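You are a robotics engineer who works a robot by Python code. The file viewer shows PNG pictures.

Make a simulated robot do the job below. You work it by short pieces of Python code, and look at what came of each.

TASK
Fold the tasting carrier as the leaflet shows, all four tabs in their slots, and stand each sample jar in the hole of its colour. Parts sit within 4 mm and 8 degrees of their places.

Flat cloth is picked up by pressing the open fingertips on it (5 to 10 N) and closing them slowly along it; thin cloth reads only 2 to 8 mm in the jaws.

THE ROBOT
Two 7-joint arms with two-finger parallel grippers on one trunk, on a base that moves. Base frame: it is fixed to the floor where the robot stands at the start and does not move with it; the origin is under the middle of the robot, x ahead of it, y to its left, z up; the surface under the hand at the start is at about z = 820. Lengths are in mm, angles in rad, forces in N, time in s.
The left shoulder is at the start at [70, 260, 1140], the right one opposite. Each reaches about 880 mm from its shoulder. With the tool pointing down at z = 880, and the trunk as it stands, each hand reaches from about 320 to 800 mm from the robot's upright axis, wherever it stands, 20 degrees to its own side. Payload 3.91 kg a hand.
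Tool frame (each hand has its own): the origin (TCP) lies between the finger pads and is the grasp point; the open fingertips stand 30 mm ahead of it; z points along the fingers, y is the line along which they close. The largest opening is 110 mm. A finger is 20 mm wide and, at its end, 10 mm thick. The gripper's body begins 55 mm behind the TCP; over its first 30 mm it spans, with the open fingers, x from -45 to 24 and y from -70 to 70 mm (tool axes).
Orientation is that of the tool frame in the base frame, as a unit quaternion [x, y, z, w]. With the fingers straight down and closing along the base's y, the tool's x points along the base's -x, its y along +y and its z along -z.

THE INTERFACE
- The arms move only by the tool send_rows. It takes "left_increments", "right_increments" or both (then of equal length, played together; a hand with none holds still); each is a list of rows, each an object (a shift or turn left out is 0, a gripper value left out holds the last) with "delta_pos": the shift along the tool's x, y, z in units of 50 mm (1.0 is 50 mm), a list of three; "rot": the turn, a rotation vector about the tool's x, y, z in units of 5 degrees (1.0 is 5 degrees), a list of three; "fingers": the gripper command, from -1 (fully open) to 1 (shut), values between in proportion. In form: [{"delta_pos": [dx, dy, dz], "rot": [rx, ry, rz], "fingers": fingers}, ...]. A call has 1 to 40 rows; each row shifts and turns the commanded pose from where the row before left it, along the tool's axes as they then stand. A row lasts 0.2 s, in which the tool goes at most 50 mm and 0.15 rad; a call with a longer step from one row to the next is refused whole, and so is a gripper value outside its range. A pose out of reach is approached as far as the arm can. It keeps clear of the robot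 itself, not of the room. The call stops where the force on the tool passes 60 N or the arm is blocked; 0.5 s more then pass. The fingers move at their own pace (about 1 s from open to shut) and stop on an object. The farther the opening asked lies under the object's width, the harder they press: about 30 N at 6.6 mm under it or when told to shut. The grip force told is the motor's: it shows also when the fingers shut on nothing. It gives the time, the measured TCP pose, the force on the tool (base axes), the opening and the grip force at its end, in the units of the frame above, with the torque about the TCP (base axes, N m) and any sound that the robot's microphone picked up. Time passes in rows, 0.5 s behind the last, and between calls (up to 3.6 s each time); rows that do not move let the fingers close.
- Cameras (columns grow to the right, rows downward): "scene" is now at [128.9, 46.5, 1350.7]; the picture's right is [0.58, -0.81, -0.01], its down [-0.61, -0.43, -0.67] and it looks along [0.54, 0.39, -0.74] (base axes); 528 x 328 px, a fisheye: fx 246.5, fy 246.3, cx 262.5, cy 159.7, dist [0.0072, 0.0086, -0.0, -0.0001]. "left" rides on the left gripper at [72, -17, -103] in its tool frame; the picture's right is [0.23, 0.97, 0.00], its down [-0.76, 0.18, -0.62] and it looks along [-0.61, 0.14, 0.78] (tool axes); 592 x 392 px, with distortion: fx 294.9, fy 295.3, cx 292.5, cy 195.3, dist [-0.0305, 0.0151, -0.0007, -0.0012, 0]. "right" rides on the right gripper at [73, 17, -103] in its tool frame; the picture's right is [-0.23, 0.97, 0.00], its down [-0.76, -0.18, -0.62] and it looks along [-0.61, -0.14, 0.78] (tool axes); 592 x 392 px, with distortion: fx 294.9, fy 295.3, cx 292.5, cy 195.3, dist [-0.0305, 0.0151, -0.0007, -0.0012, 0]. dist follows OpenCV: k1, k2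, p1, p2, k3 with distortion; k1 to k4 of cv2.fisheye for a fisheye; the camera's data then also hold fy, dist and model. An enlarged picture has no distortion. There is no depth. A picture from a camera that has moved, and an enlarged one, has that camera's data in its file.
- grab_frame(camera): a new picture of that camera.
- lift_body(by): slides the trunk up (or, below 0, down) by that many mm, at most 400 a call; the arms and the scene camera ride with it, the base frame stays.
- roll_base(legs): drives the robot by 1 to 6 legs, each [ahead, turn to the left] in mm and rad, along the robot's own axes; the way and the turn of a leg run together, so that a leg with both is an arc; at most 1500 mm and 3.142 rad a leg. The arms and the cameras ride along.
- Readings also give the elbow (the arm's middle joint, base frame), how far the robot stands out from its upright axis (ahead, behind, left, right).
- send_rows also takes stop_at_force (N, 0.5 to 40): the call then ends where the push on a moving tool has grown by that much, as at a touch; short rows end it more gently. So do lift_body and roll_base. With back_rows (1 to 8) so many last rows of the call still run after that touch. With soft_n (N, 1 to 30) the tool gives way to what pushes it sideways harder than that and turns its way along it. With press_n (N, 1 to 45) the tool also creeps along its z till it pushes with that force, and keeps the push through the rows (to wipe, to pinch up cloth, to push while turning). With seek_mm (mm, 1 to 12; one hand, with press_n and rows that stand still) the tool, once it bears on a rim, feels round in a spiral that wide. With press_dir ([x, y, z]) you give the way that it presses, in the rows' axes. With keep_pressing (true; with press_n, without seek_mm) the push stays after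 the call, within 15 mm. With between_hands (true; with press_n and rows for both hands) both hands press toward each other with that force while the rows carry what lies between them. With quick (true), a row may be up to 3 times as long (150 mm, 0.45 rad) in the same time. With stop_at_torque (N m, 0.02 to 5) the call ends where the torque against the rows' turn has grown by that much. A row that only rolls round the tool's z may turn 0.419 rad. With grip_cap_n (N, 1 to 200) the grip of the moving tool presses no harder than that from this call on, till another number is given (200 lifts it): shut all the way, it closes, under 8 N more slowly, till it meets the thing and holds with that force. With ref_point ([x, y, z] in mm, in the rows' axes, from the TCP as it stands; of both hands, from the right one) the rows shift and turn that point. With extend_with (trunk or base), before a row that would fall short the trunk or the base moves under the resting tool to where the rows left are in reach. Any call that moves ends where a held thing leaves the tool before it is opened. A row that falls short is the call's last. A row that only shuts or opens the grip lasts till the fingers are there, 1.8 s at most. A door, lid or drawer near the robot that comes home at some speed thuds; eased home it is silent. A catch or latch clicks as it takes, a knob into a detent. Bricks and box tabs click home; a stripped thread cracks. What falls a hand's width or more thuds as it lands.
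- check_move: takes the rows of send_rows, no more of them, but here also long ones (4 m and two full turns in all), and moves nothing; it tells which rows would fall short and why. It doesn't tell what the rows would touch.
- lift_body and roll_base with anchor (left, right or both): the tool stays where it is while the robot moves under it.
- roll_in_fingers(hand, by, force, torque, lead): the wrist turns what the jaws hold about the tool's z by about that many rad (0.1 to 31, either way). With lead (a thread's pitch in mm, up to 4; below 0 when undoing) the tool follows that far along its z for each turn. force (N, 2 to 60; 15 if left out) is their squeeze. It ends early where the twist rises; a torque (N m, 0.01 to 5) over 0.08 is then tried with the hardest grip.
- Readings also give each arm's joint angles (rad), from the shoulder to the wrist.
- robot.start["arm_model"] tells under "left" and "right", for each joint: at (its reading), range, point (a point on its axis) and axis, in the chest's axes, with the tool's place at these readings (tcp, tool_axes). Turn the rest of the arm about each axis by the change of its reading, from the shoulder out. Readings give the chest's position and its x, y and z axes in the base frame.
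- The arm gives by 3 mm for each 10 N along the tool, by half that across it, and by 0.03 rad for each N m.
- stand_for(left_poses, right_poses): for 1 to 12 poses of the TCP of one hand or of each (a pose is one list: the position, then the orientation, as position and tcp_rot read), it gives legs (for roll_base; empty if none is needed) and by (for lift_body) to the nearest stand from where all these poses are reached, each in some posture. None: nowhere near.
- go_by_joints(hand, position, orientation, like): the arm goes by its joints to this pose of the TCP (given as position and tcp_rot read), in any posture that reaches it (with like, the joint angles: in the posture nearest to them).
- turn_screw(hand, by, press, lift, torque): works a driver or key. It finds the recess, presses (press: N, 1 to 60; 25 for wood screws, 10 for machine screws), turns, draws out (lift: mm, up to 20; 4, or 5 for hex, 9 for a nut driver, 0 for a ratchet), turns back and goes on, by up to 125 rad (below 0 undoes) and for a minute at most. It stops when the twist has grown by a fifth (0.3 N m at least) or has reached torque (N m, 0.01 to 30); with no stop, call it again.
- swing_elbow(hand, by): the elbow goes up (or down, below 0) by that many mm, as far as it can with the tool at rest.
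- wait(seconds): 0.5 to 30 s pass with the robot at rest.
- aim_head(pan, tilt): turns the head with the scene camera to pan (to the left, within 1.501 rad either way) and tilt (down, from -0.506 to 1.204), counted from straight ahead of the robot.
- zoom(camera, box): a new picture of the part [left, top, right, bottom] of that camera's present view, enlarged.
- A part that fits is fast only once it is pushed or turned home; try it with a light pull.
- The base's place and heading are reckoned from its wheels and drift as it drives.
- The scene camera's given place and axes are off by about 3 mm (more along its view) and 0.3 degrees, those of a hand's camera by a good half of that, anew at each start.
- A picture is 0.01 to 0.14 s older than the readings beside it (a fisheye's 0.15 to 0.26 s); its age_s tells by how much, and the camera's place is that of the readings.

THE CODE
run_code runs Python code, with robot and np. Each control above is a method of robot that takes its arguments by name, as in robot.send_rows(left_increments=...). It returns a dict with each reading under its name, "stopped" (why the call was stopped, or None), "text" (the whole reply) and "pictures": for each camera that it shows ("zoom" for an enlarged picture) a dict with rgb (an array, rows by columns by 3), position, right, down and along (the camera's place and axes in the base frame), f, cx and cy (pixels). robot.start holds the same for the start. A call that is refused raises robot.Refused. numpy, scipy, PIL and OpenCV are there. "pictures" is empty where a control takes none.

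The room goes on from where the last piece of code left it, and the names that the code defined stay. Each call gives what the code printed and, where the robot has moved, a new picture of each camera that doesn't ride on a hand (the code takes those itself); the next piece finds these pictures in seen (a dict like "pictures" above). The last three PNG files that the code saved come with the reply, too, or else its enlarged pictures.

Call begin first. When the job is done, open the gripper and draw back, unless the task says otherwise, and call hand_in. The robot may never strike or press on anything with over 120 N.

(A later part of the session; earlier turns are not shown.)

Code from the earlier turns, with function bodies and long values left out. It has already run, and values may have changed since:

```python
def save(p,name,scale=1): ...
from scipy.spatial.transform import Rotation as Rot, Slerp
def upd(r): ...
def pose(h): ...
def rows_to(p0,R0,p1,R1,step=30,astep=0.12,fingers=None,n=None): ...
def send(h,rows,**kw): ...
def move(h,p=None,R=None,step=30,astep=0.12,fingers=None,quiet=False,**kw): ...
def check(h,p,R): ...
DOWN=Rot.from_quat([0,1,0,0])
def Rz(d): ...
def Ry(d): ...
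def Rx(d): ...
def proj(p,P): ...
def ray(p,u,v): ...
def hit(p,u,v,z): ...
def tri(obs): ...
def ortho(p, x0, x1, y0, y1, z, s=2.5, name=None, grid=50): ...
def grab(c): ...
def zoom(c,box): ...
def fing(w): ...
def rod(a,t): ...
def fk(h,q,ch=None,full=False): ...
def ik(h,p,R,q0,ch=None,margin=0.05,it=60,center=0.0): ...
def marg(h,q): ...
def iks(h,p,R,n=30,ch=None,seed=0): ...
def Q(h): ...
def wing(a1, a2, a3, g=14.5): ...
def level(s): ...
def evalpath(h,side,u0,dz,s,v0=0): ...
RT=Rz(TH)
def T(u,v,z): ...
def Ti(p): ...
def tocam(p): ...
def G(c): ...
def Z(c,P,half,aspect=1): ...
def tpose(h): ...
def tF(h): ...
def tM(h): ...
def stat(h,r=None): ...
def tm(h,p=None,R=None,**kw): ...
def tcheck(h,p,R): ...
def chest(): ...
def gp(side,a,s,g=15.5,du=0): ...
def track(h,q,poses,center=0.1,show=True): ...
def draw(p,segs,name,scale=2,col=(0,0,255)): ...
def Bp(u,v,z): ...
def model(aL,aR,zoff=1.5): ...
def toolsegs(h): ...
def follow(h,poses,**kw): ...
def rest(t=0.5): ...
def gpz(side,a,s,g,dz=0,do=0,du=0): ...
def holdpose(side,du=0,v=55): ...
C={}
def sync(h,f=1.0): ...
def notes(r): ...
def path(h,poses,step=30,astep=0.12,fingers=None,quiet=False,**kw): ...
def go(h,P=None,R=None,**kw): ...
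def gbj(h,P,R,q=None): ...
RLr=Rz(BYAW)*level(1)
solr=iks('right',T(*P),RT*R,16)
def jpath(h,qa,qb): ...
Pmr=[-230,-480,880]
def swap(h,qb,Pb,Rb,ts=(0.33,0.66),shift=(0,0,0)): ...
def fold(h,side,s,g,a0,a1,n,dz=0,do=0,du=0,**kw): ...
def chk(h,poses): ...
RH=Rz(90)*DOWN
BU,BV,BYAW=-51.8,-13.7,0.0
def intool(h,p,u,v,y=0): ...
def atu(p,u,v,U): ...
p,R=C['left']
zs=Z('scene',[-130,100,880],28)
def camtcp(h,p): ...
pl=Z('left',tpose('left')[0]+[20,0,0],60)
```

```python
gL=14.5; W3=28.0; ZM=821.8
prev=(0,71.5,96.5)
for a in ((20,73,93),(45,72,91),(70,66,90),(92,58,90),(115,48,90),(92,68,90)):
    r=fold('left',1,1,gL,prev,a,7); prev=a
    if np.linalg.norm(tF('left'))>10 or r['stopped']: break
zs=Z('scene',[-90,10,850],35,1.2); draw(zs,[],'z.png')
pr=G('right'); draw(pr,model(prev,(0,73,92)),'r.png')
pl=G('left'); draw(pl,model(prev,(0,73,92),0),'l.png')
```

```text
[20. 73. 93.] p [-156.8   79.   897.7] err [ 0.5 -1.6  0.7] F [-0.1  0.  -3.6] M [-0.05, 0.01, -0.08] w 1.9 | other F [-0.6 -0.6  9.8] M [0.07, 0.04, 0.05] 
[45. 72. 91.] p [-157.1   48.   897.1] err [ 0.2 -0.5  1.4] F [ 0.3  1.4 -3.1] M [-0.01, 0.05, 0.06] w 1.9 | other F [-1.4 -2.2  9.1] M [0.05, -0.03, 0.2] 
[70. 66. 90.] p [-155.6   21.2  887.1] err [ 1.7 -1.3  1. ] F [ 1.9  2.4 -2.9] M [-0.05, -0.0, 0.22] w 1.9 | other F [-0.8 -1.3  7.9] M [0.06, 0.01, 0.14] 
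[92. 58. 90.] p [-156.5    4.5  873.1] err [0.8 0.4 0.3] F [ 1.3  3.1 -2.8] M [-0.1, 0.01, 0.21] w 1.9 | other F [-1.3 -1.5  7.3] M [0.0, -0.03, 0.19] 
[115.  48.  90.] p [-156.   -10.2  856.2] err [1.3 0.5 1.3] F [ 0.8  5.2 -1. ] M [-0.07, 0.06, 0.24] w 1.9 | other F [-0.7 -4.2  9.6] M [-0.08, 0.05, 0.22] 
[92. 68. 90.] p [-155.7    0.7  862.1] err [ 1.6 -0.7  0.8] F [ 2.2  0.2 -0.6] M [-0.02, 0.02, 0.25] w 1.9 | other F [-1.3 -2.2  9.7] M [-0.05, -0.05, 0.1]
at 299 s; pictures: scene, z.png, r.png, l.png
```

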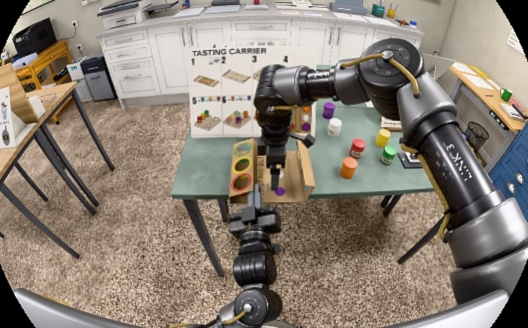

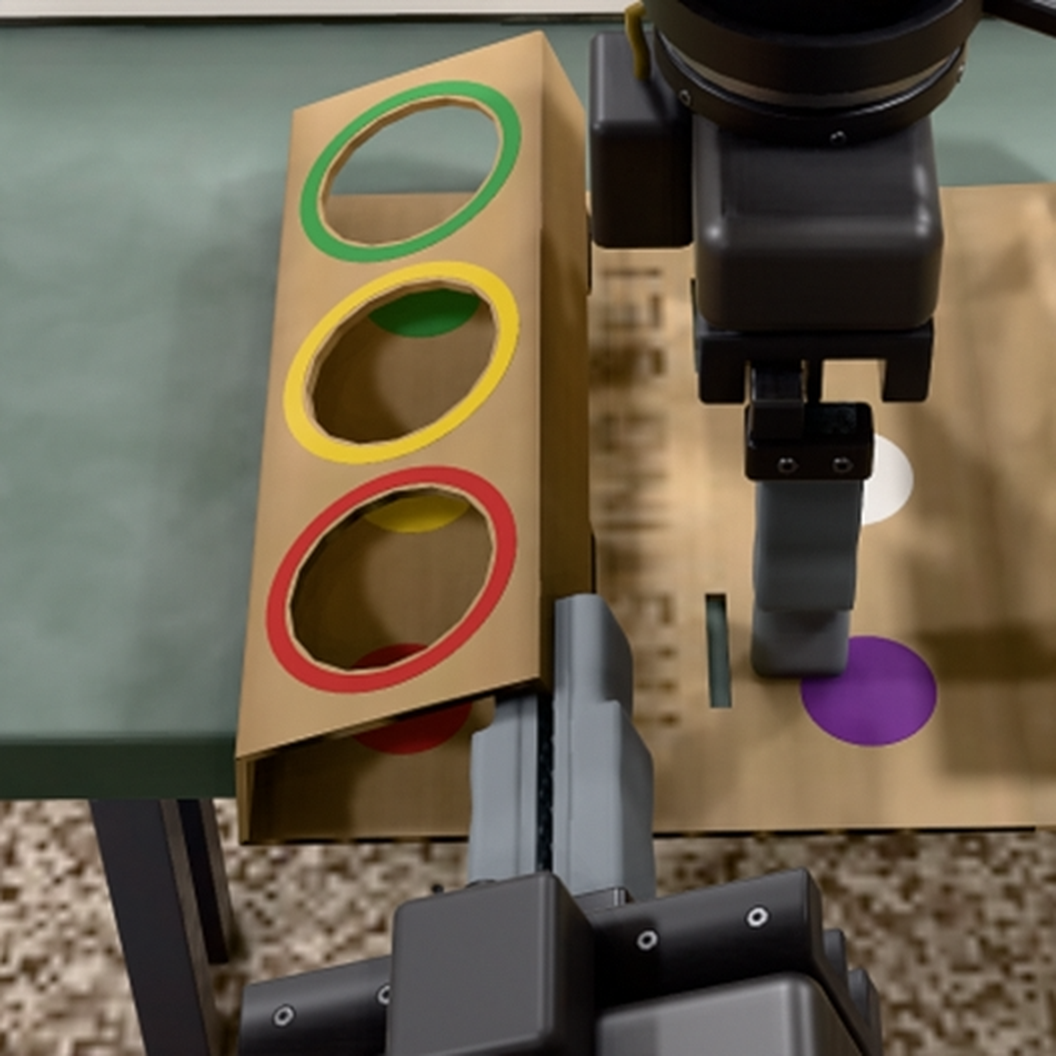

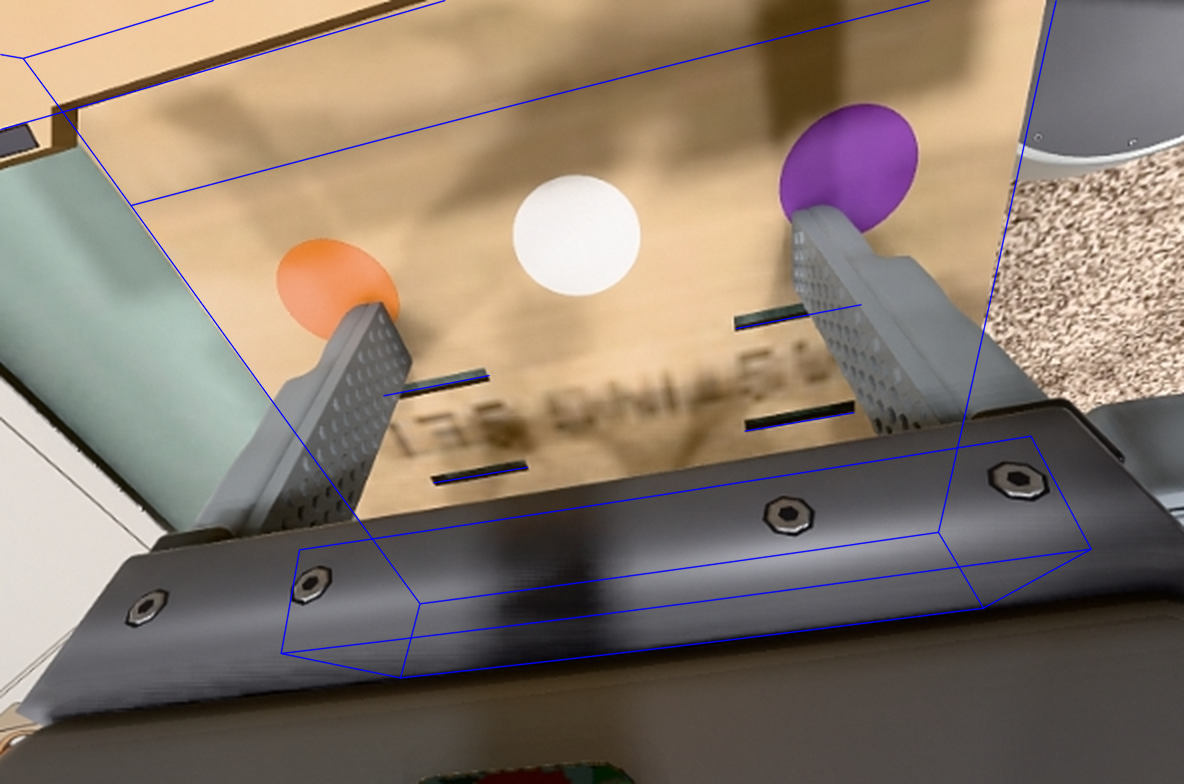

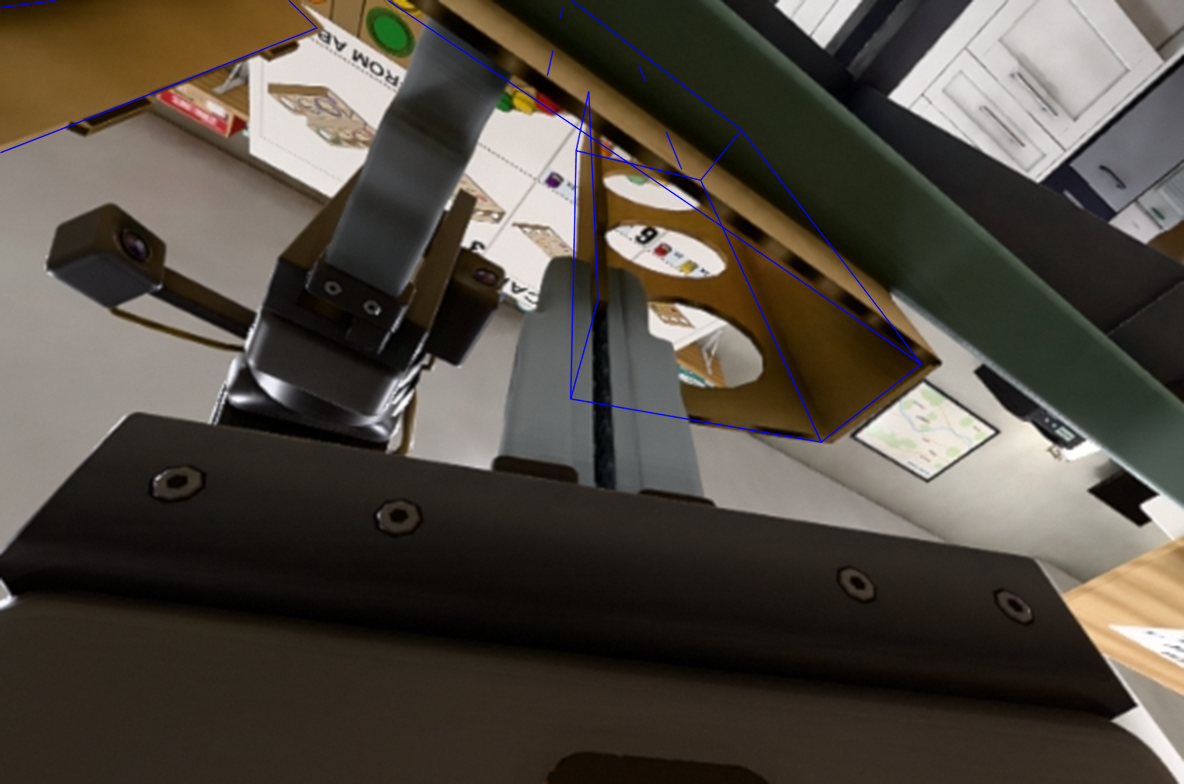

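```python
def wallpose(side,z,v=18.6,du=0,yaw=0,tilt=0):
    return np.array([BU,BV,0])+Rz(BYAW).apply([-105.5+du,side*v,z]),Rz(BYAW+yaw)*Rx(side*(270+tilt))*level(side)
BYAW=0.4; BV=-13.8; BU=-51.4
P,R=wallpose(1,844)
p,R0=C['left']
path('left',[(p+(P-p)*t,R0*Rot.from_rotvec((R0.inv()*R).as_rotvec()*t)) for t in np.linspace(0,1,9)[1:]]); rest(); stat('left'); stat('right')
zr=Z('right',[BU,BV+18,826],45,2.6); draw(zr,[],'r.png')
ortho(zr,-140,40,-40,40,823.3,6,'o.png',10)
zs=Z('scene',[-90,10,840],28,1.2); draw(zs,[],'z.png')
```

```text
left p [-156.3    2.7  846.8] z [1.0, 0.01, -0.003] x [-0.003, 0.0, -1.0] F [-0.2 -0.2  0.1] M [-0.01, 0.11, 0.02] w 1.9 g 30.3 t 301.2 
    err [ 0.7 -1.4  2.8] [0.  0.2 0.2]
left p [-156.3    2.7  846.8] z [1.0, 0.01, -0.003] x [-0.003, 0.0, -1.0] F [-0.2  0.5  0.5] M [0.0, 0.06, 0.02] w 1.9 g 29.6 t 301.7 
right p [-51.2 -49.8 851.8] z [0.001, -0.002, -1.0] x [0.0, -1.0, 0.002] F [ 0.9 -2.5  8.1] M [-0.07, -0.02, 0.04] w 99.9 g 0.0 t 301.7
at 302 s; pictures: scene, r.png, o.png, z.png
```

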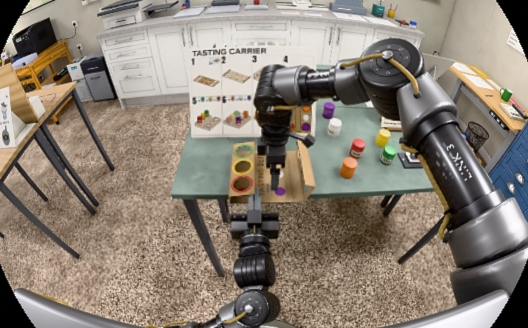

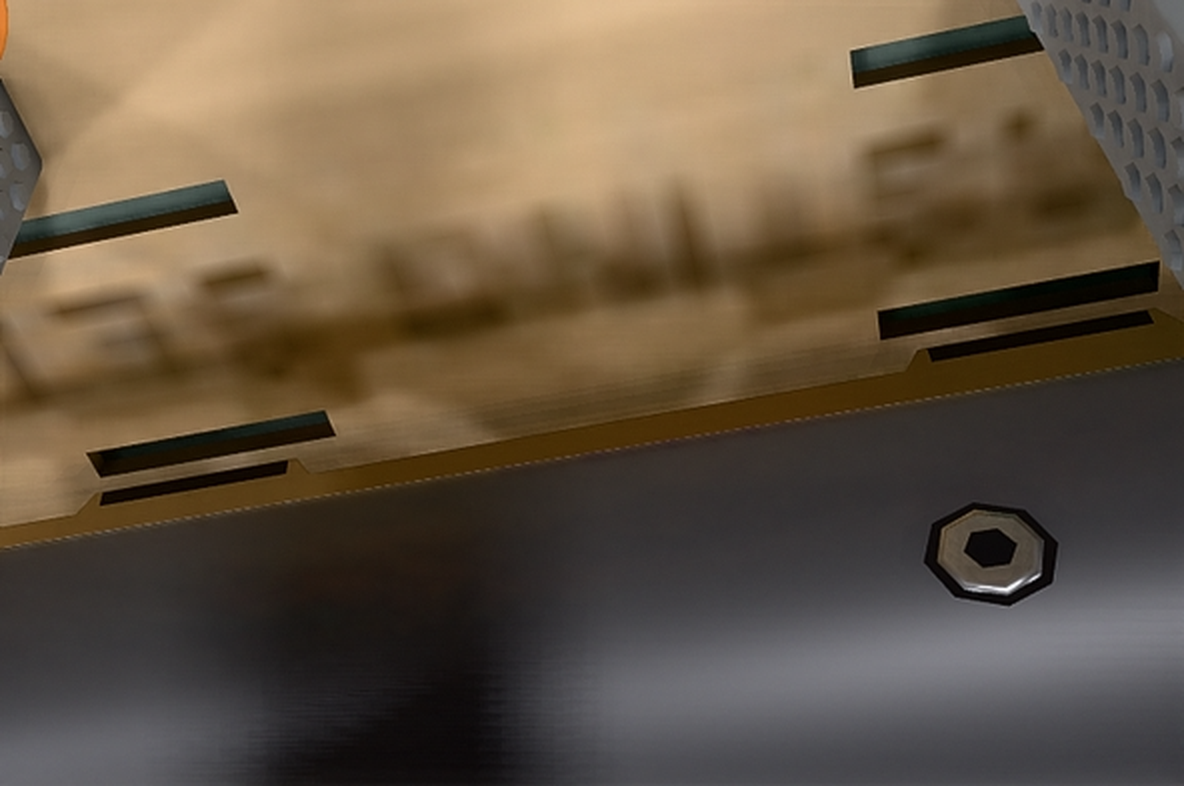

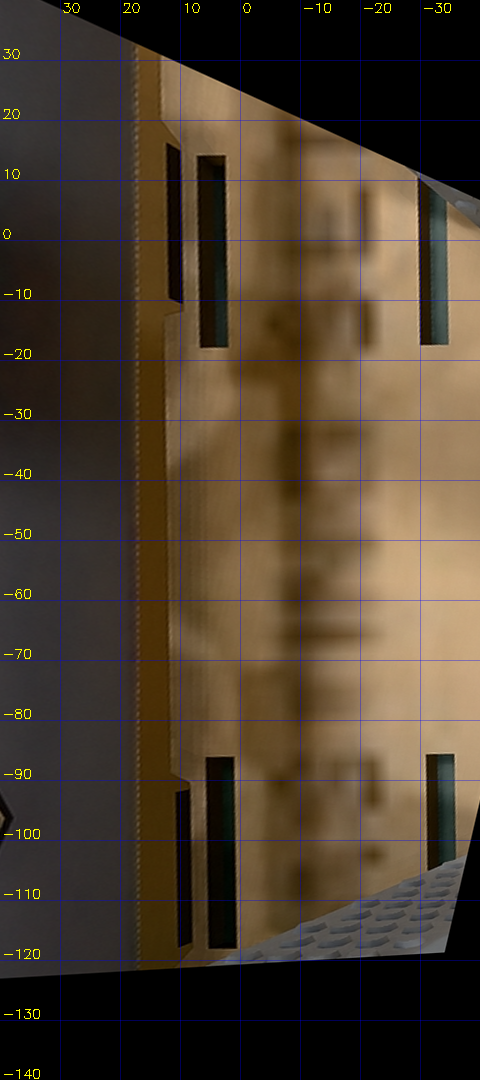

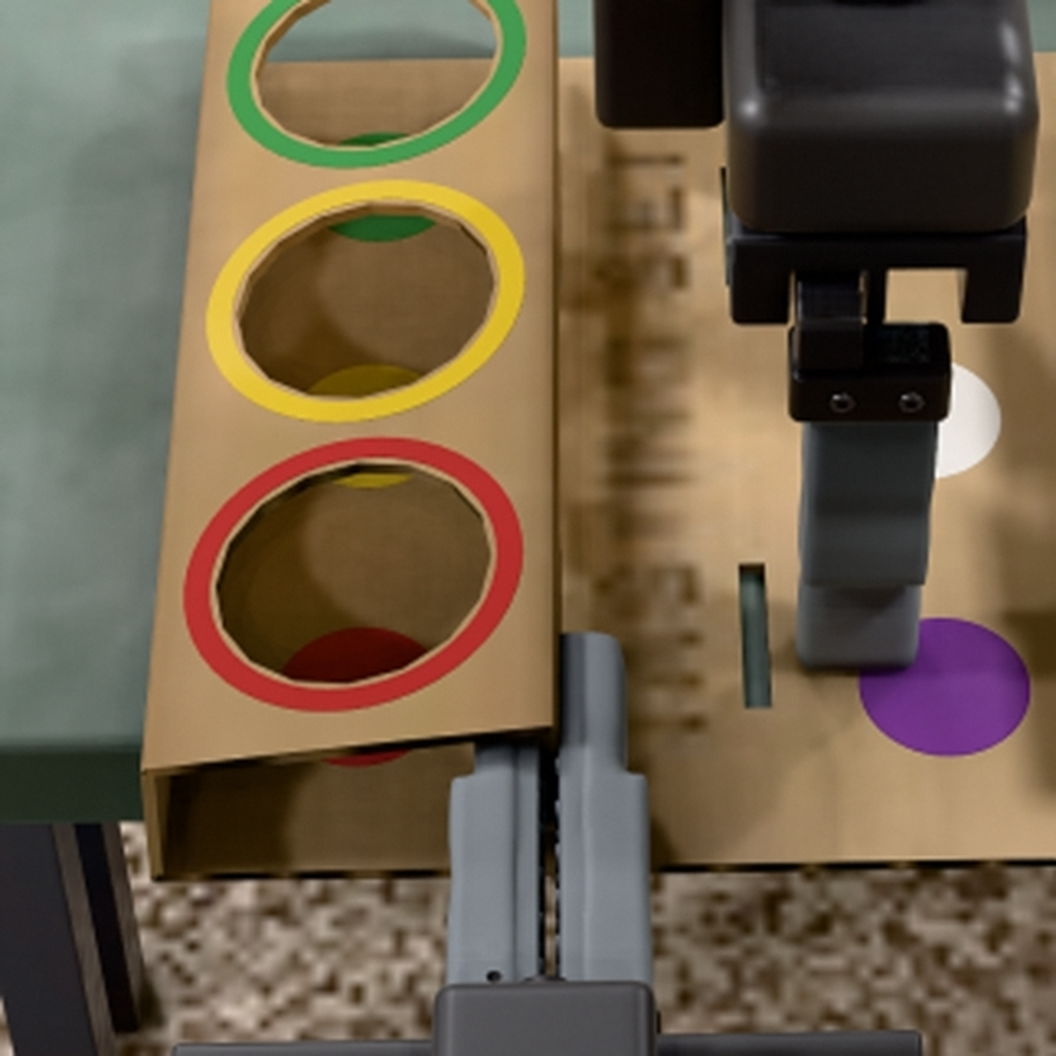

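```python
p,R=C['left']; go('left',p+[0,1.3,-4.5],Rz(0.2)*R,step=1); rest(); stat('left')
zr=Z('right',[BU,BV+18,826],45,2.6); draw(zr,[],'r.png')
ortho(zr,-130,30,-15,25,823.3,7,'o.png',10); print(zr['position'])
```

```text
left p [-157.6    4.1  840.4] z [1.0, 0.009, -0.003] x [-0.003, -0.001, -1.0] F [ 1.8 -0.3  0.7] M [0.0, 0.02, -0.04] w 1.9 g 30.2 t 303.0 
    err [-0.6 -1.2  0.9] [-0.1  0.2 -0.1]
left p [-157.6    4.1  840.4] z [1.0, 0.013, -0.004] x [-0.004, 0.0, -1.0] F [1.6 1.  0. ] M [0.01, 0.04, -0.01] w 1.9 g 29.7 t 303.5 
[ -66.5 -122.   954.6]
at 304 s; pictures: scene, r.png, o.png
```

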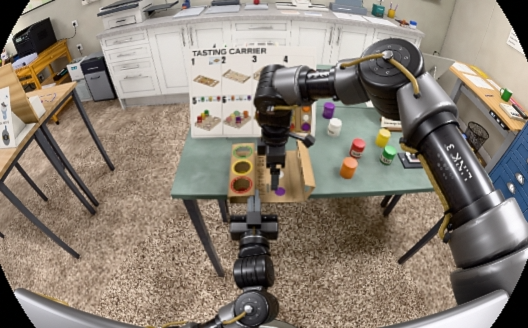

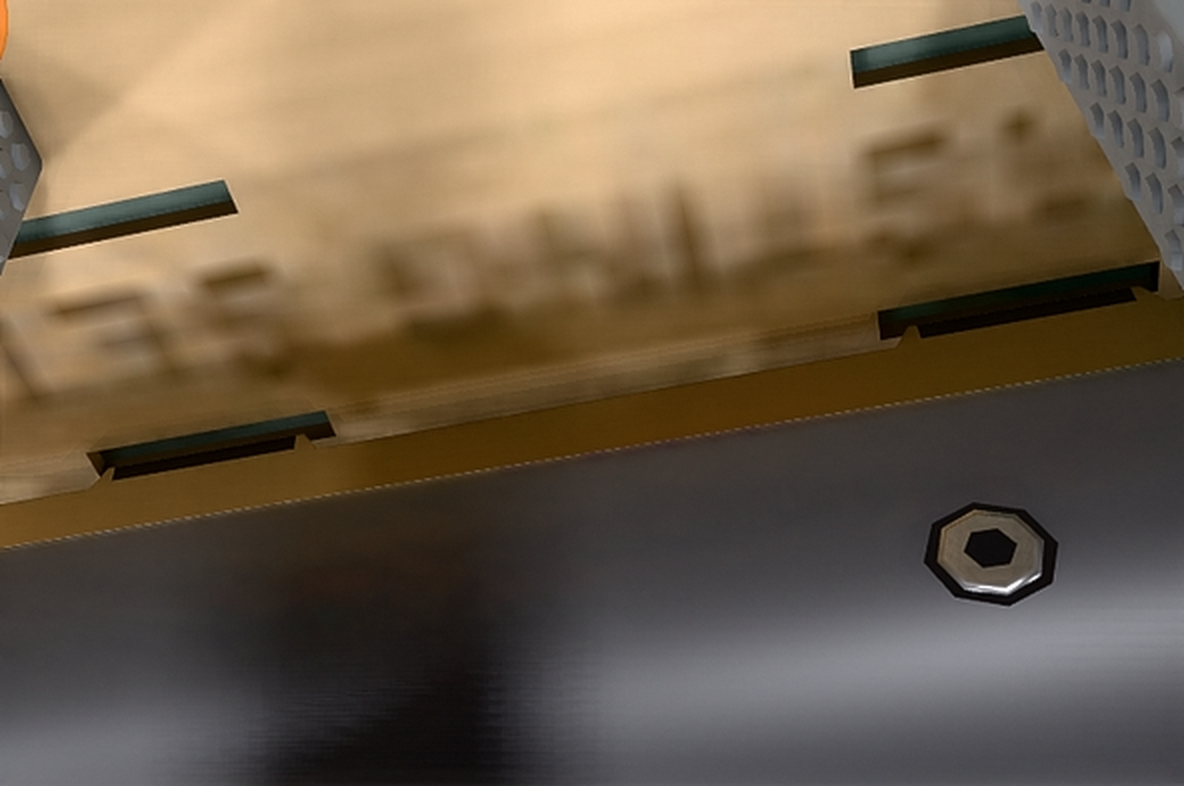

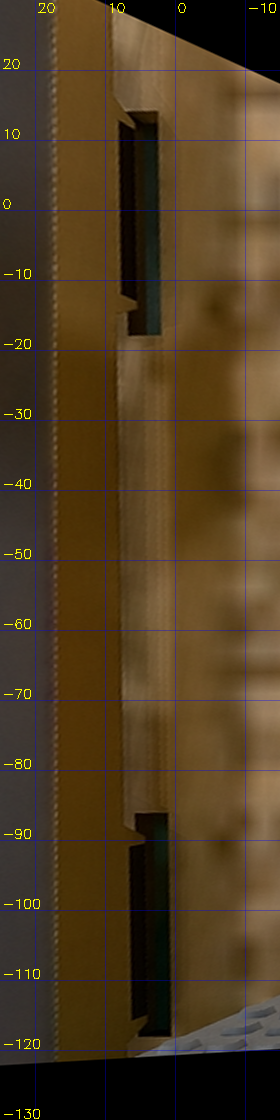

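```python
p,R=C['left']; r=go('left',p+[0,0.2,-8],R,step=0.5,stop_at_force=6); print(r['text'][:300])
r=rest(); notes(r); stat('left'); stat('right')
zr=Z('right',[BU,BV+18,826],45,2.6); draw(zr,[],'r.png')
zs=Z('scene',[-90,10,840],28,1.2); draw(zs,[],'z.png')
```

```text
>> heard: click, click
left p [-156.3    4.1  836.8] z [1.0, 0.01, -0.002] x [-0.002, 0.009, -1.0] F [-1.4 -0.2  0.1] M [0.05, 0.06, -0.03] w 1.9 g 30.4 t 306.9 STOP stopped in row 15 (left hand): the force on the tool changed by as much as was asked; the 
    err [0. 0. 0.] [0. 0. 0.]
clock: 306.9
left_position: [156.5, 733.1, 836.8]
left_tcp_rot: [-0.064, 0.705, 0.07, 0.703]
left_wrist_force: [-1.3, -0.4, 0.1]
left_moment: [0.04, 0.07, -0.03]
left_grip_width: 1.9
left_grasp_force: 30.4
left_joint angles: [0.063, -0.072, -1.063, 1.855, 1.122, -0.194, -0.337]
left_elbow: [-246.0, 
left p [-156.2    4.5  837.1] z [1.0, 0.009, -0.002] x [-0.002, 0.004, -1.0] F [-1.3 -2.1 -1.1] M [-0.0, 0.03, -0.06] w 1.9 g 30.0 t 307.4 
right p [-51.2 -49.  853. ] z [0.0, -0.0, -1.0] x [-0.006, -1.0, 0.0] F [-0.5  0.4  8.5] M [-0.01, 0.01, -0.05] w 99.9 g 0.0 t 307.4
at 307 s; pictures: scene, r.png, z.png
```

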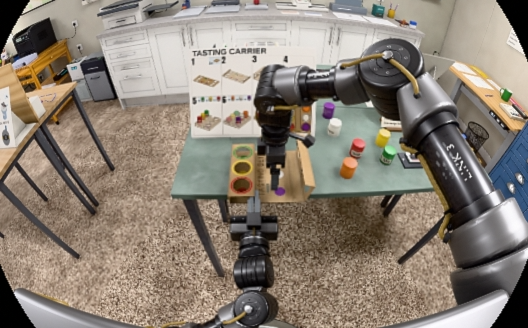

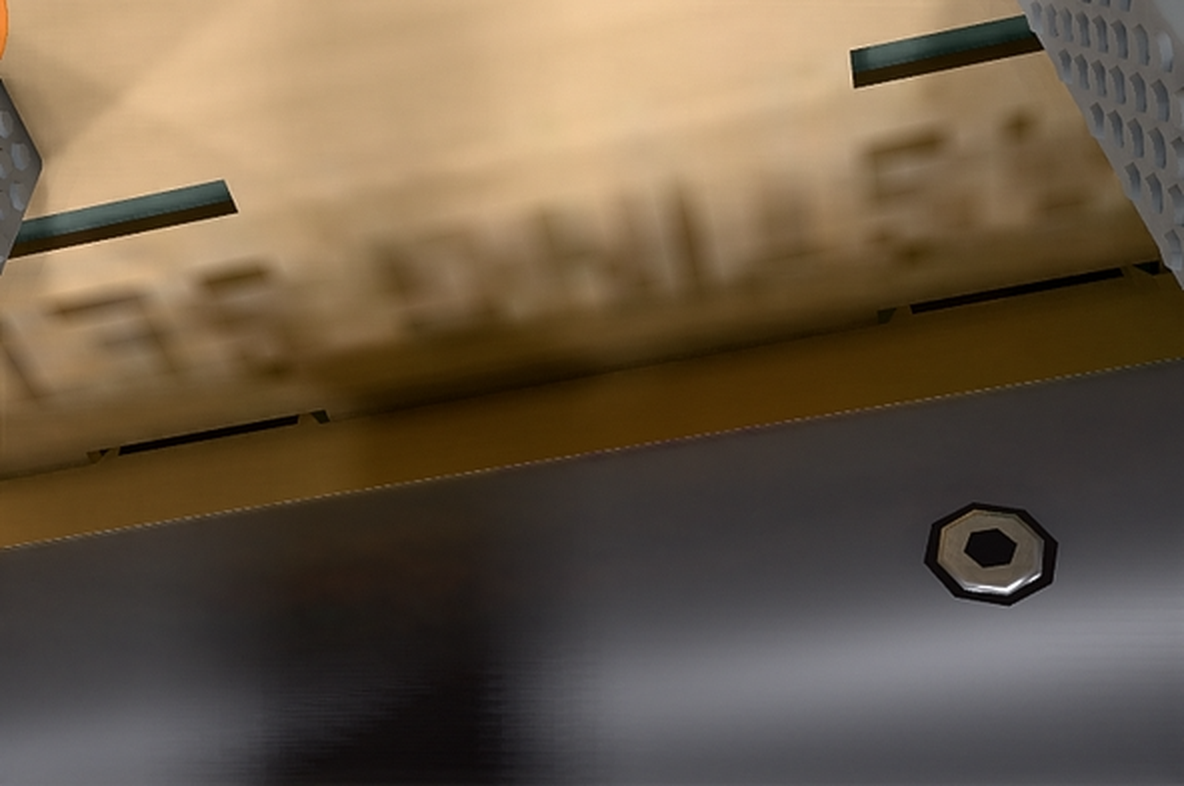

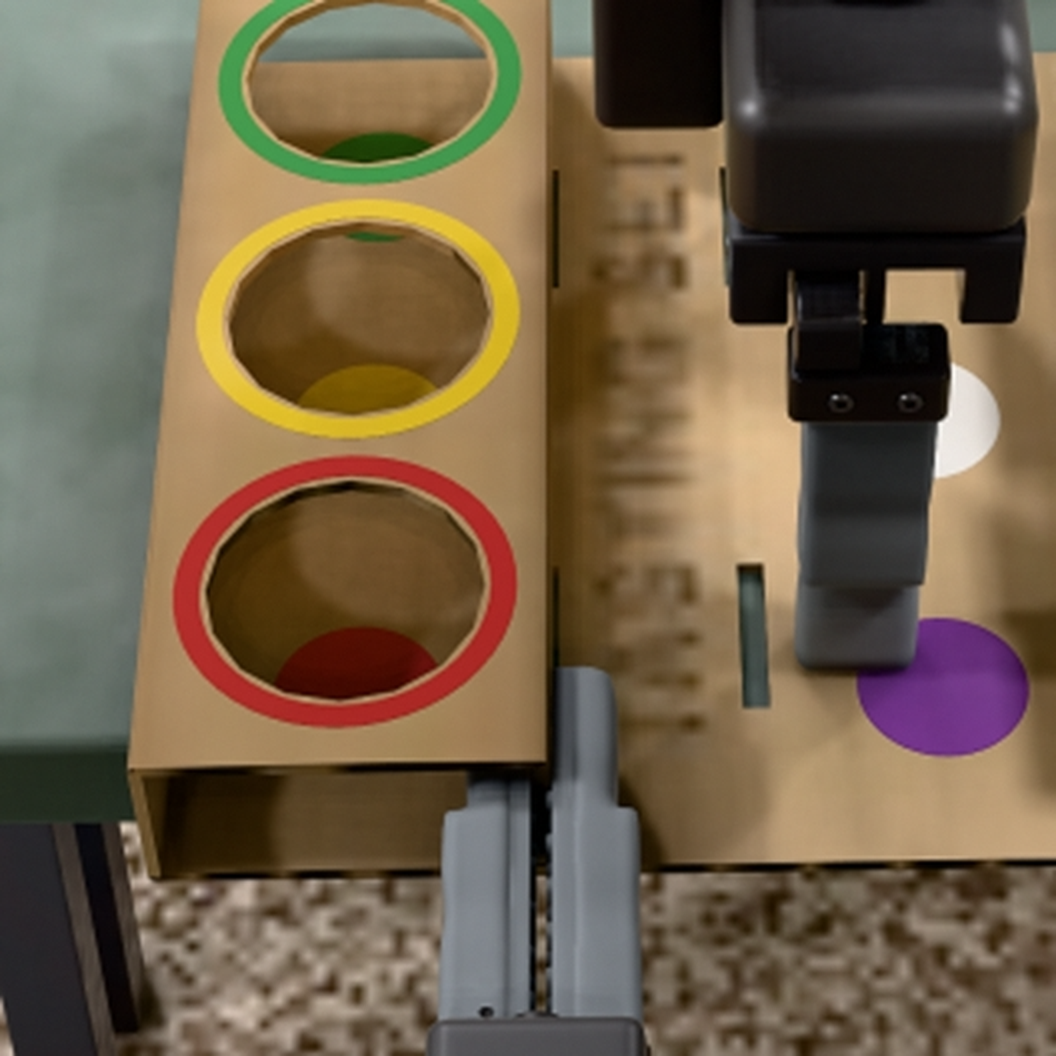

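```python
r=send('left',[{'fingers':fing(14)}]); notes(r)
p,R=C['left']; go('left',p+[-60,0,0],R,step=6,stop_at_force=5)
rest(1)
zr=Z('right',[BU,BV+18,826],45,2.6); draw(zr,[],'r.png')
zs=Z('scene',[-90,10,840],28,1.2); draw(zs,[],'z.png')
pl=G('left'); draw(pl,model((90,90,90),(0,73,92),0),'l.png')
```

```text
left p [-216.3    5.9  835.9] z [1.0, 0.011, -0.003] x [-0.003, -0.001, -1.0] F [-0.1  0.   0.3] M [-0.01, -0.02, -0.01] w 14.0 g 0.2 t 311.0 
    err [-0.1  1.8 -0.9] [-0.6  0.   0.1]
at 312 s; pictures: scene, r.png, z.png, l.png
```

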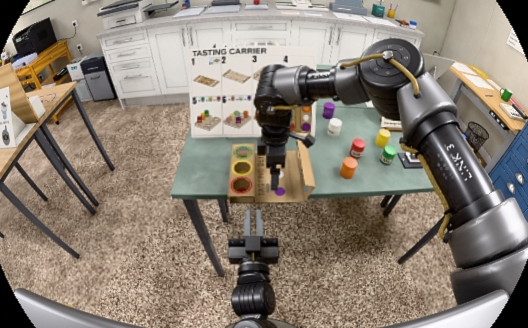

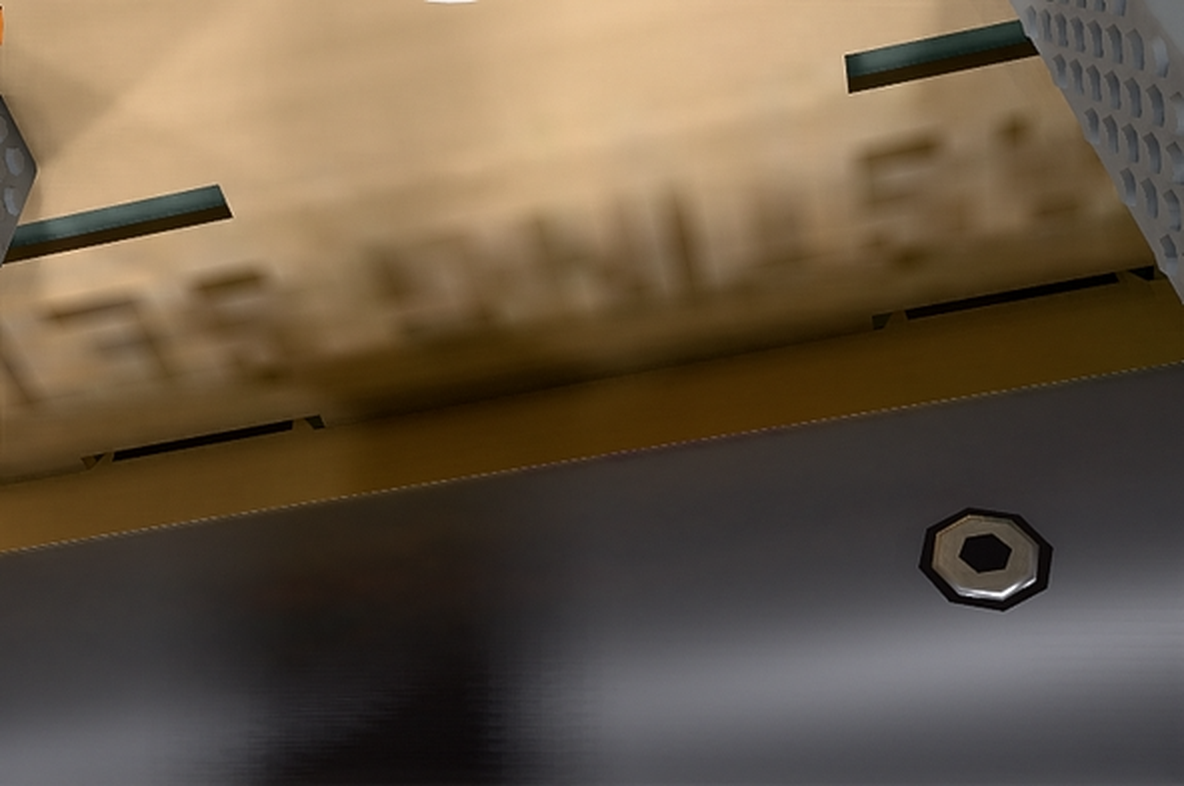

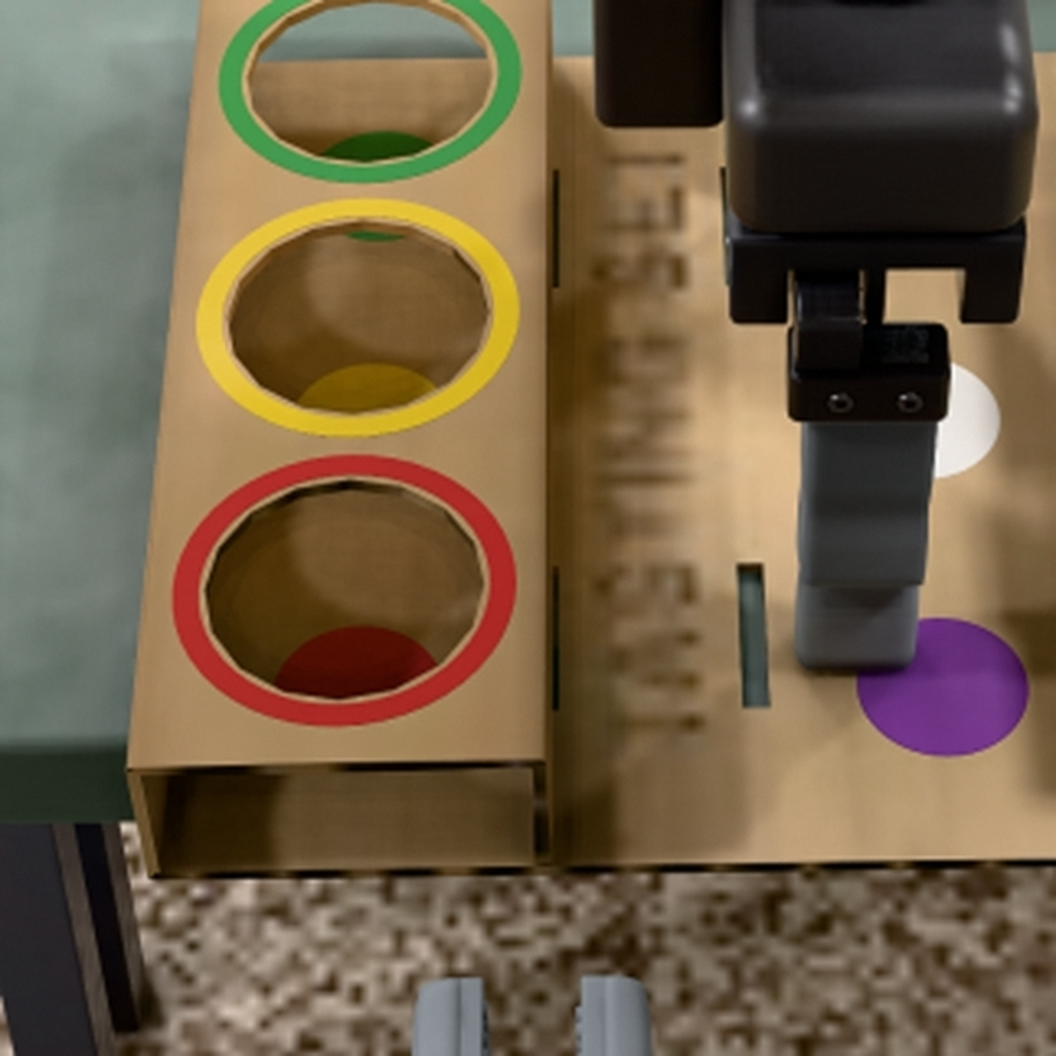

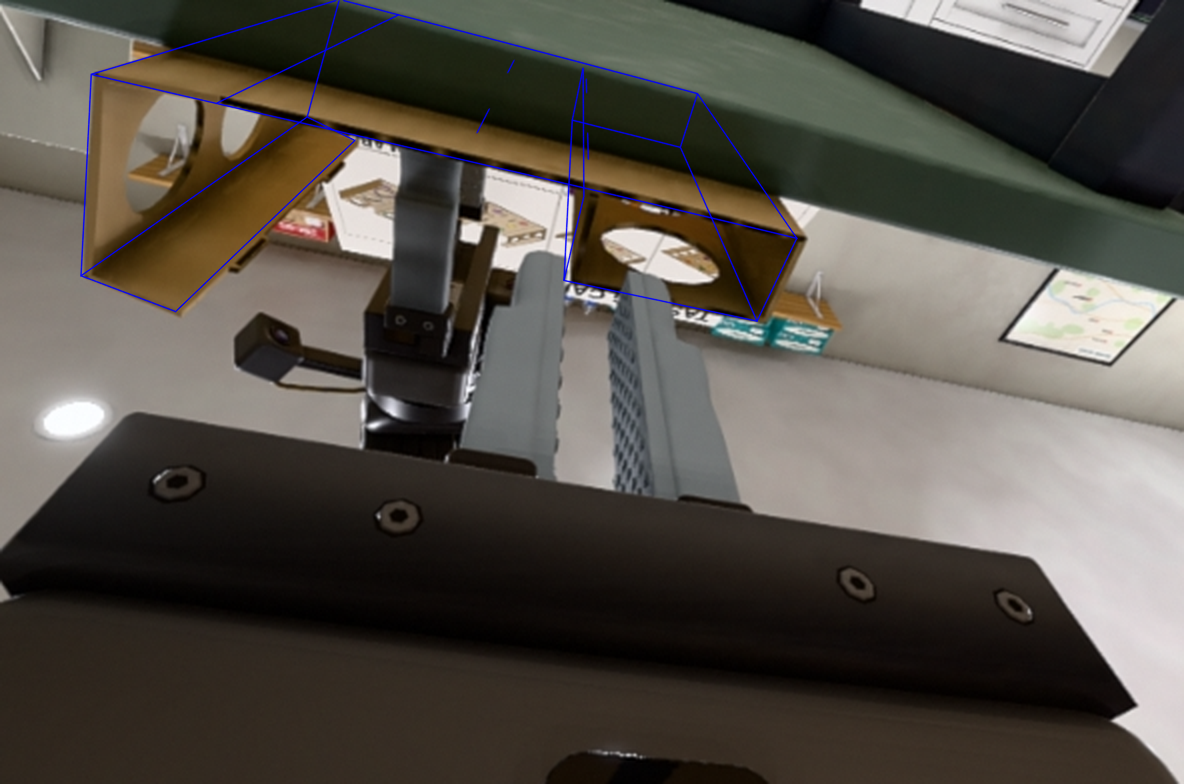

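```python
sync('right'); go('right',C['right'][0]+[0,0,25],RH,step=8)
path('right',[(C['right'][0]+[0,0,130],RH),([-260,-330,1080],RH)])
print(Q('right').tolist())
qr,e=ik('right',T(*Pmr),RT*RLr,solr[0],center=0.1)
jpath('right',Q('right'),qr)
swap('right',qr,Pmr,RLr,shift=(-20,-120,15))
path('left',[([-225,200,850],Rx(45)*level(-1)),([-230,480,880],level(-1))]); print(Q('left').tolist())
LH=Rz(-90)*DOWN
ql,e=ik('left',T(-260,315,1080),RT*LH,[2.59,0.79,-2.18,2.28,-1.28,0.64,1.35],center=0.1); print(np.round(ql,2).tolist(),e)
jpath('left',Q('left'),ql)
```

```text
right p [-49.5 -48.5 873.3] z [-0.003, 0.0, -1.0] x [0.007, -1.0, -0.0] F [-1.1 -0.2  0.8] M [0.01, -0.0, -0.05] w 99.8 g 0.1 t 313.2 
    err [ 1.6  0.5 -4.7] [0.  0.2 0.4]
right p [-259.4 -331.9 1074.9] z [-0.001, 0.002, -1.0] x [0.007, -1.0, -0.002] F [ 0.8 -0.1  0.2] M [-0.02, 0.02, 0.0] w 99.8 g 0.0 t 317.0 
    err [ 0.6 -1.9 -5.1] [0.1 0.1 0.4]
[2.552, 0.819, -2.136, 2.302, -1.297, 0.602, 1.363]
dev 258
   [-259.7 -329.9 1072.7]
   [-252.4 -227.  1012.7]
   [-262.  -139.3  990.3]
   [-258.3  -88.4  998.3]
   [-229.3  -88.2 1009.5]
   [-188.8 -140.5  998.3]
   [-164.7 -235.8  959.5]
   [-178.3 -356.1  911. ]
   [-230. -480.  880.]
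right p [-282.8 -221.9 1009.3] z [-0.195, 0.838, -0.51] x [-0.219, -0.544, -0.81] F [-0.2  0.2 -0.2] M [-0.01, 0.0, 0.03] w 99.8 g 0.2 t 319.8 
[1.508, 1.234, -1.421, 2.286, -0.738, 0.658, 1.508] elbow [-422.3 -617.5 1134.1]
Traceback (most recent call last):
  File "code61", line 7, in <module>
    swap('right',qr,Pmr,RLr,shift=(-20,-120,15))
    ~~~~^^^^^^^^^^^^^^^^^^^^^^^^^^^^^^^^^^^^^^^^
  File "code41", line 8, in swap
    gbj(h,Pw,Rw,q2)
    ~~~^^^^^^^^^^^^
  File "code39", line 28, in gbj
    r=upd(robot.go_by_joints(hand=h,position=T(*P).tolist(),orientation=(RT*R).as_quat().tolist(),**kw)); stat(h); print(Q(h).tolist(),'elbow',Ti(S[h+'_elbow'])); C[h]=(np.array(P,float),R); return r
          ~~~~~~~~~~~~~~~~~~^^^^^^^^^^^^^^^^^^^^^^^^^^^^^^^^^^^^^^^^^^^^^^^^^^^^^^^^^^^^^^^^^^^^^^^^^^^
Refused: it found no way there; nothing moved
at 320 s; pictures: scene
```

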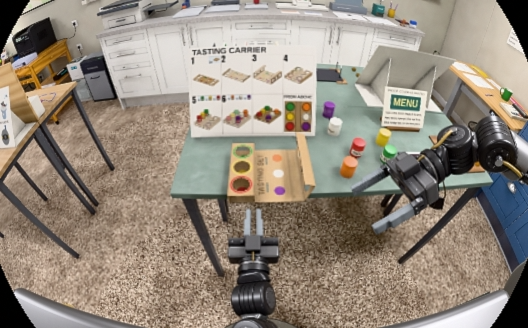

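```python
send('right',[{'fingers':fing(20)}])
print(Q('right').tolist()); jpath('right',Q('right'),qr)
def tryswap(h,qb,Pb,Rb,t=0.5,shifts=((0,0,0),)):
    qa=Q(h); q=qa+(qb-qa)*t; p,Rm=fk(h,q); Rw=RT.inv()*Rot.from_matrix(Rm)
    for sh in shifts:
        Pw=Ti(p)+sh; q2,e=ik(h,T(*Pw),RT*Rw,q); print(Pw,np.round(q2,2).tolist(),e)
        if e>1: continue
        try: gbj(h,Pw,Rw,q2); return True
        except robot.Refused as ex: print('refused',ex)
    return False
if tryswap('right',qr,Pmr,RLr,0.5,((-20,-60,10),(0,-30,0),(0,0,0))):
    gbj('right',Pmr,RLr,qr)
```

```text
[1.506, 1.234, -1.421, 2.286, -0.738, 0.66, 1.508]
dev 96
   [-282.3 -222.1 1007.3]
   [-265.2 -192.5 1003.7]
   [-245.1 -176.6 1003.1]
   [-221.6 -179.2 1000.8]
   [-197.6 -203.2  991.4]
   [-179.2 -248.9  971.5]
   [-174.4 -313.9  941.7]
   [-190.3 -393.3  907.4]
   [-230.1 -480.2  878. ]
[-217.6 -263.2 1001.4] [0.24, 1.34, -0.67, 2.25, 0.11, 0.43, 1.97] 4.3819083761356624e-08
right p [-218.8 -263.2 1002. ] z [0.401, 0.909, 0.114] x [-0.639, 0.367, -0.676] F [ 0.8 -0.5  0.6] M [0.02, 0.03, 0.0] w 19.8 g 0.1 t 325.6 
[0.225, 1.328, -0.656, 2.238, 0.105, 0.442, 1.953] elbow [-527.  -629.6 1036.6]
right p [-231.5 -479.6  880.5] z [1.0, 0.004, -0.002] x [-0.004, 1.0, -0.002] F [ 0.  -0.5  0.1] M [0.01, -0.02, -0.02] w 19.8 g 0.0 t 328.1 
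[-0.721, 1.021, -0.061, 2.211, 0.651, -0.145, 2.309] elbow [-682.6 -590.9  968. ]
at 328 s; pictures: scene
```

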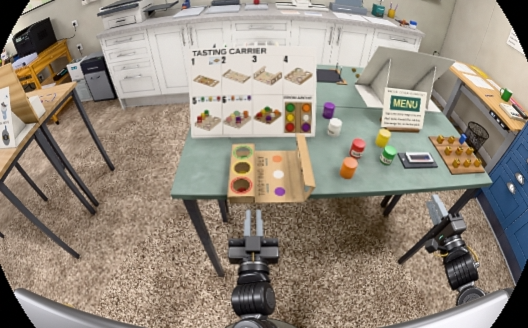

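```python
path('left',[([-225,200,850],Rx(45)*level(-1)),([-230,465,880],level(-1))]); print(Q('left').tolist())
LH=Rz(-90)*DOWN
ql,e=ik('left',T(-260,315,1080),RT*LH,[2.59,0.79,-2.18,2.28,-1.28,0.64,1.35],center=0.1); print(np.round(ql,2).tolist(),e)
jpath('left',Q('left'),ql)
```

```text
left p [-230.3  464.2  877.3] z [1.0, -0.002, -0.003] x [-0.002, -1.0, 0.008] F [ 1.  -0.5 -0.1] M [0.02, 0.01, 0.01] w 14.0 g 0.0 t 331.8 
    err [-0.3 -0.8 -2.7] [-0.4  0.2 -0.1]
[-0.391, 1.34, -0.792, 2.194, 1.199, -0.164, 2.36]
[2.61, 0.82, -2.19, 2.3, -1.29, 0.63, 1.36] 0.0017785169670575844
dev 238
   [-230.3  464.   875.3]
   [-184.4  358.3  896.9]
   [-166.8  251.5  933.2]
   [-180.6  162.1  967.4]
   [-213.1  108.   984.5]
   [-242.1  101.   984.5]
   [-252.3  142.2  985.9]
   [-249.5  220.3 1014. ]
   [-260.  315. 1080.]
at 332 s; pictures: scene
```

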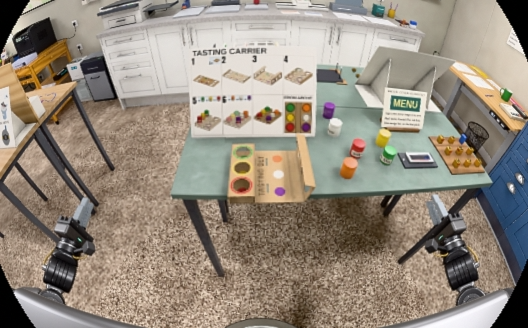

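```python
tryswap('left',ql,None,None,0.33,((-20,120,15),(0,60,0),(0,0,0)))
tryswap('left',ql,None,None,0.5,((-20,60,15),(0,30,0),(0,0,0)))
gbj('left',[-260,315,1080],LH,ql)
PH=np.array([BU+1,BV+27,0])
print(chk('left',[(PH+[0,0,1000],LH),(PH+[0,0,880],LH)]))
go('left',PH+[0,0,1000],LH,fingers=fing(104))
go('left',PH+[0,0,915],LH,step=20)
pl=G('left'); draw(pl,model((90,90,90),(0,73,92)),'l.png'); ortho(pl,-170,70,-120,130,823.3,4,'o.png',20); ortho(pl,-170,70,-120,130,853.3,4,'o2.png',20);
```

```text
[-192.5  311.1  971.4] [0.51, 1.46, -1.24, 2.13, 0.53, 0.43, 2.22] 2.907199798984454e-07
left p [-190.8  310.4  971.2] z [0.583, -0.801, 0.134] x [-0.672, -0.569, -0.473] F [-0.5 -0.2  0.1] M [0.02, -0.01, 0.01] w 14.0 g 0.1 t 333.9 
[0.463, 1.461, -1.183, 2.135, 0.529, 0.435, 2.211] elbow [-522.2  626.6 1078.4]
[-260.4  210.7 1008.4] [1.59, 1.32, -1.69, 2.23, -0.45, 0.7, 1.74] 3.061112457414365e-09
left p [-260.5  210.5 1007.4] z [-0.118, -0.928, -0.353] x [-0.487, 0.364, -0.794] F [-0.7  0.  -0.3] M [0.03, -0.03, -0.01] w 14.0 g 0.2 t 336.6 
[1.525, 1.318, -1.625, 2.234, -0.466, 0.677, 1.717] elbow [-439.9  607.3 1132.1]
left p [-259.9  314.4 1079.3] z [0.001, -0.002, -1.0] x [0.003, 1.0, -0.002] F [ 1.  -0.7  0.6] M [-0.0, 0.03, 0.0] w 14.0 g 0.0 t 339.4 
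[2.656, 0.81, -2.26, 2.314, -1.23, 0.62, 1.368] elbow [-417.6  508.5 1378. ]
every row is in reach
left p [-50.4  14.5 998.1] z [0.0, 0.0, -1.0] x [0.003, 1.0, 0.0] F [-0.3  0.9 -0.2] M [-0.02, -0.01, 0.04] w 104.1 g 0.1 t 342.6 
    err [-0.   1.3 -1.9] [ 0.   0.  -0.2]
left p [-49.9  13.6 915.5] z [0.001, -0.002, -1.0] x [0.003, 1.0, -0.002] F [0.6 0.9 0.1] M [-0.02, -0.01, 0.02] w 104.1 g 0.0 t 344.5 
    err [0.5 0.4 0.5] [-0.1 -0.1 -0.2]
at 345 s; pictures: scene, l.png, o.png, o2.png
```

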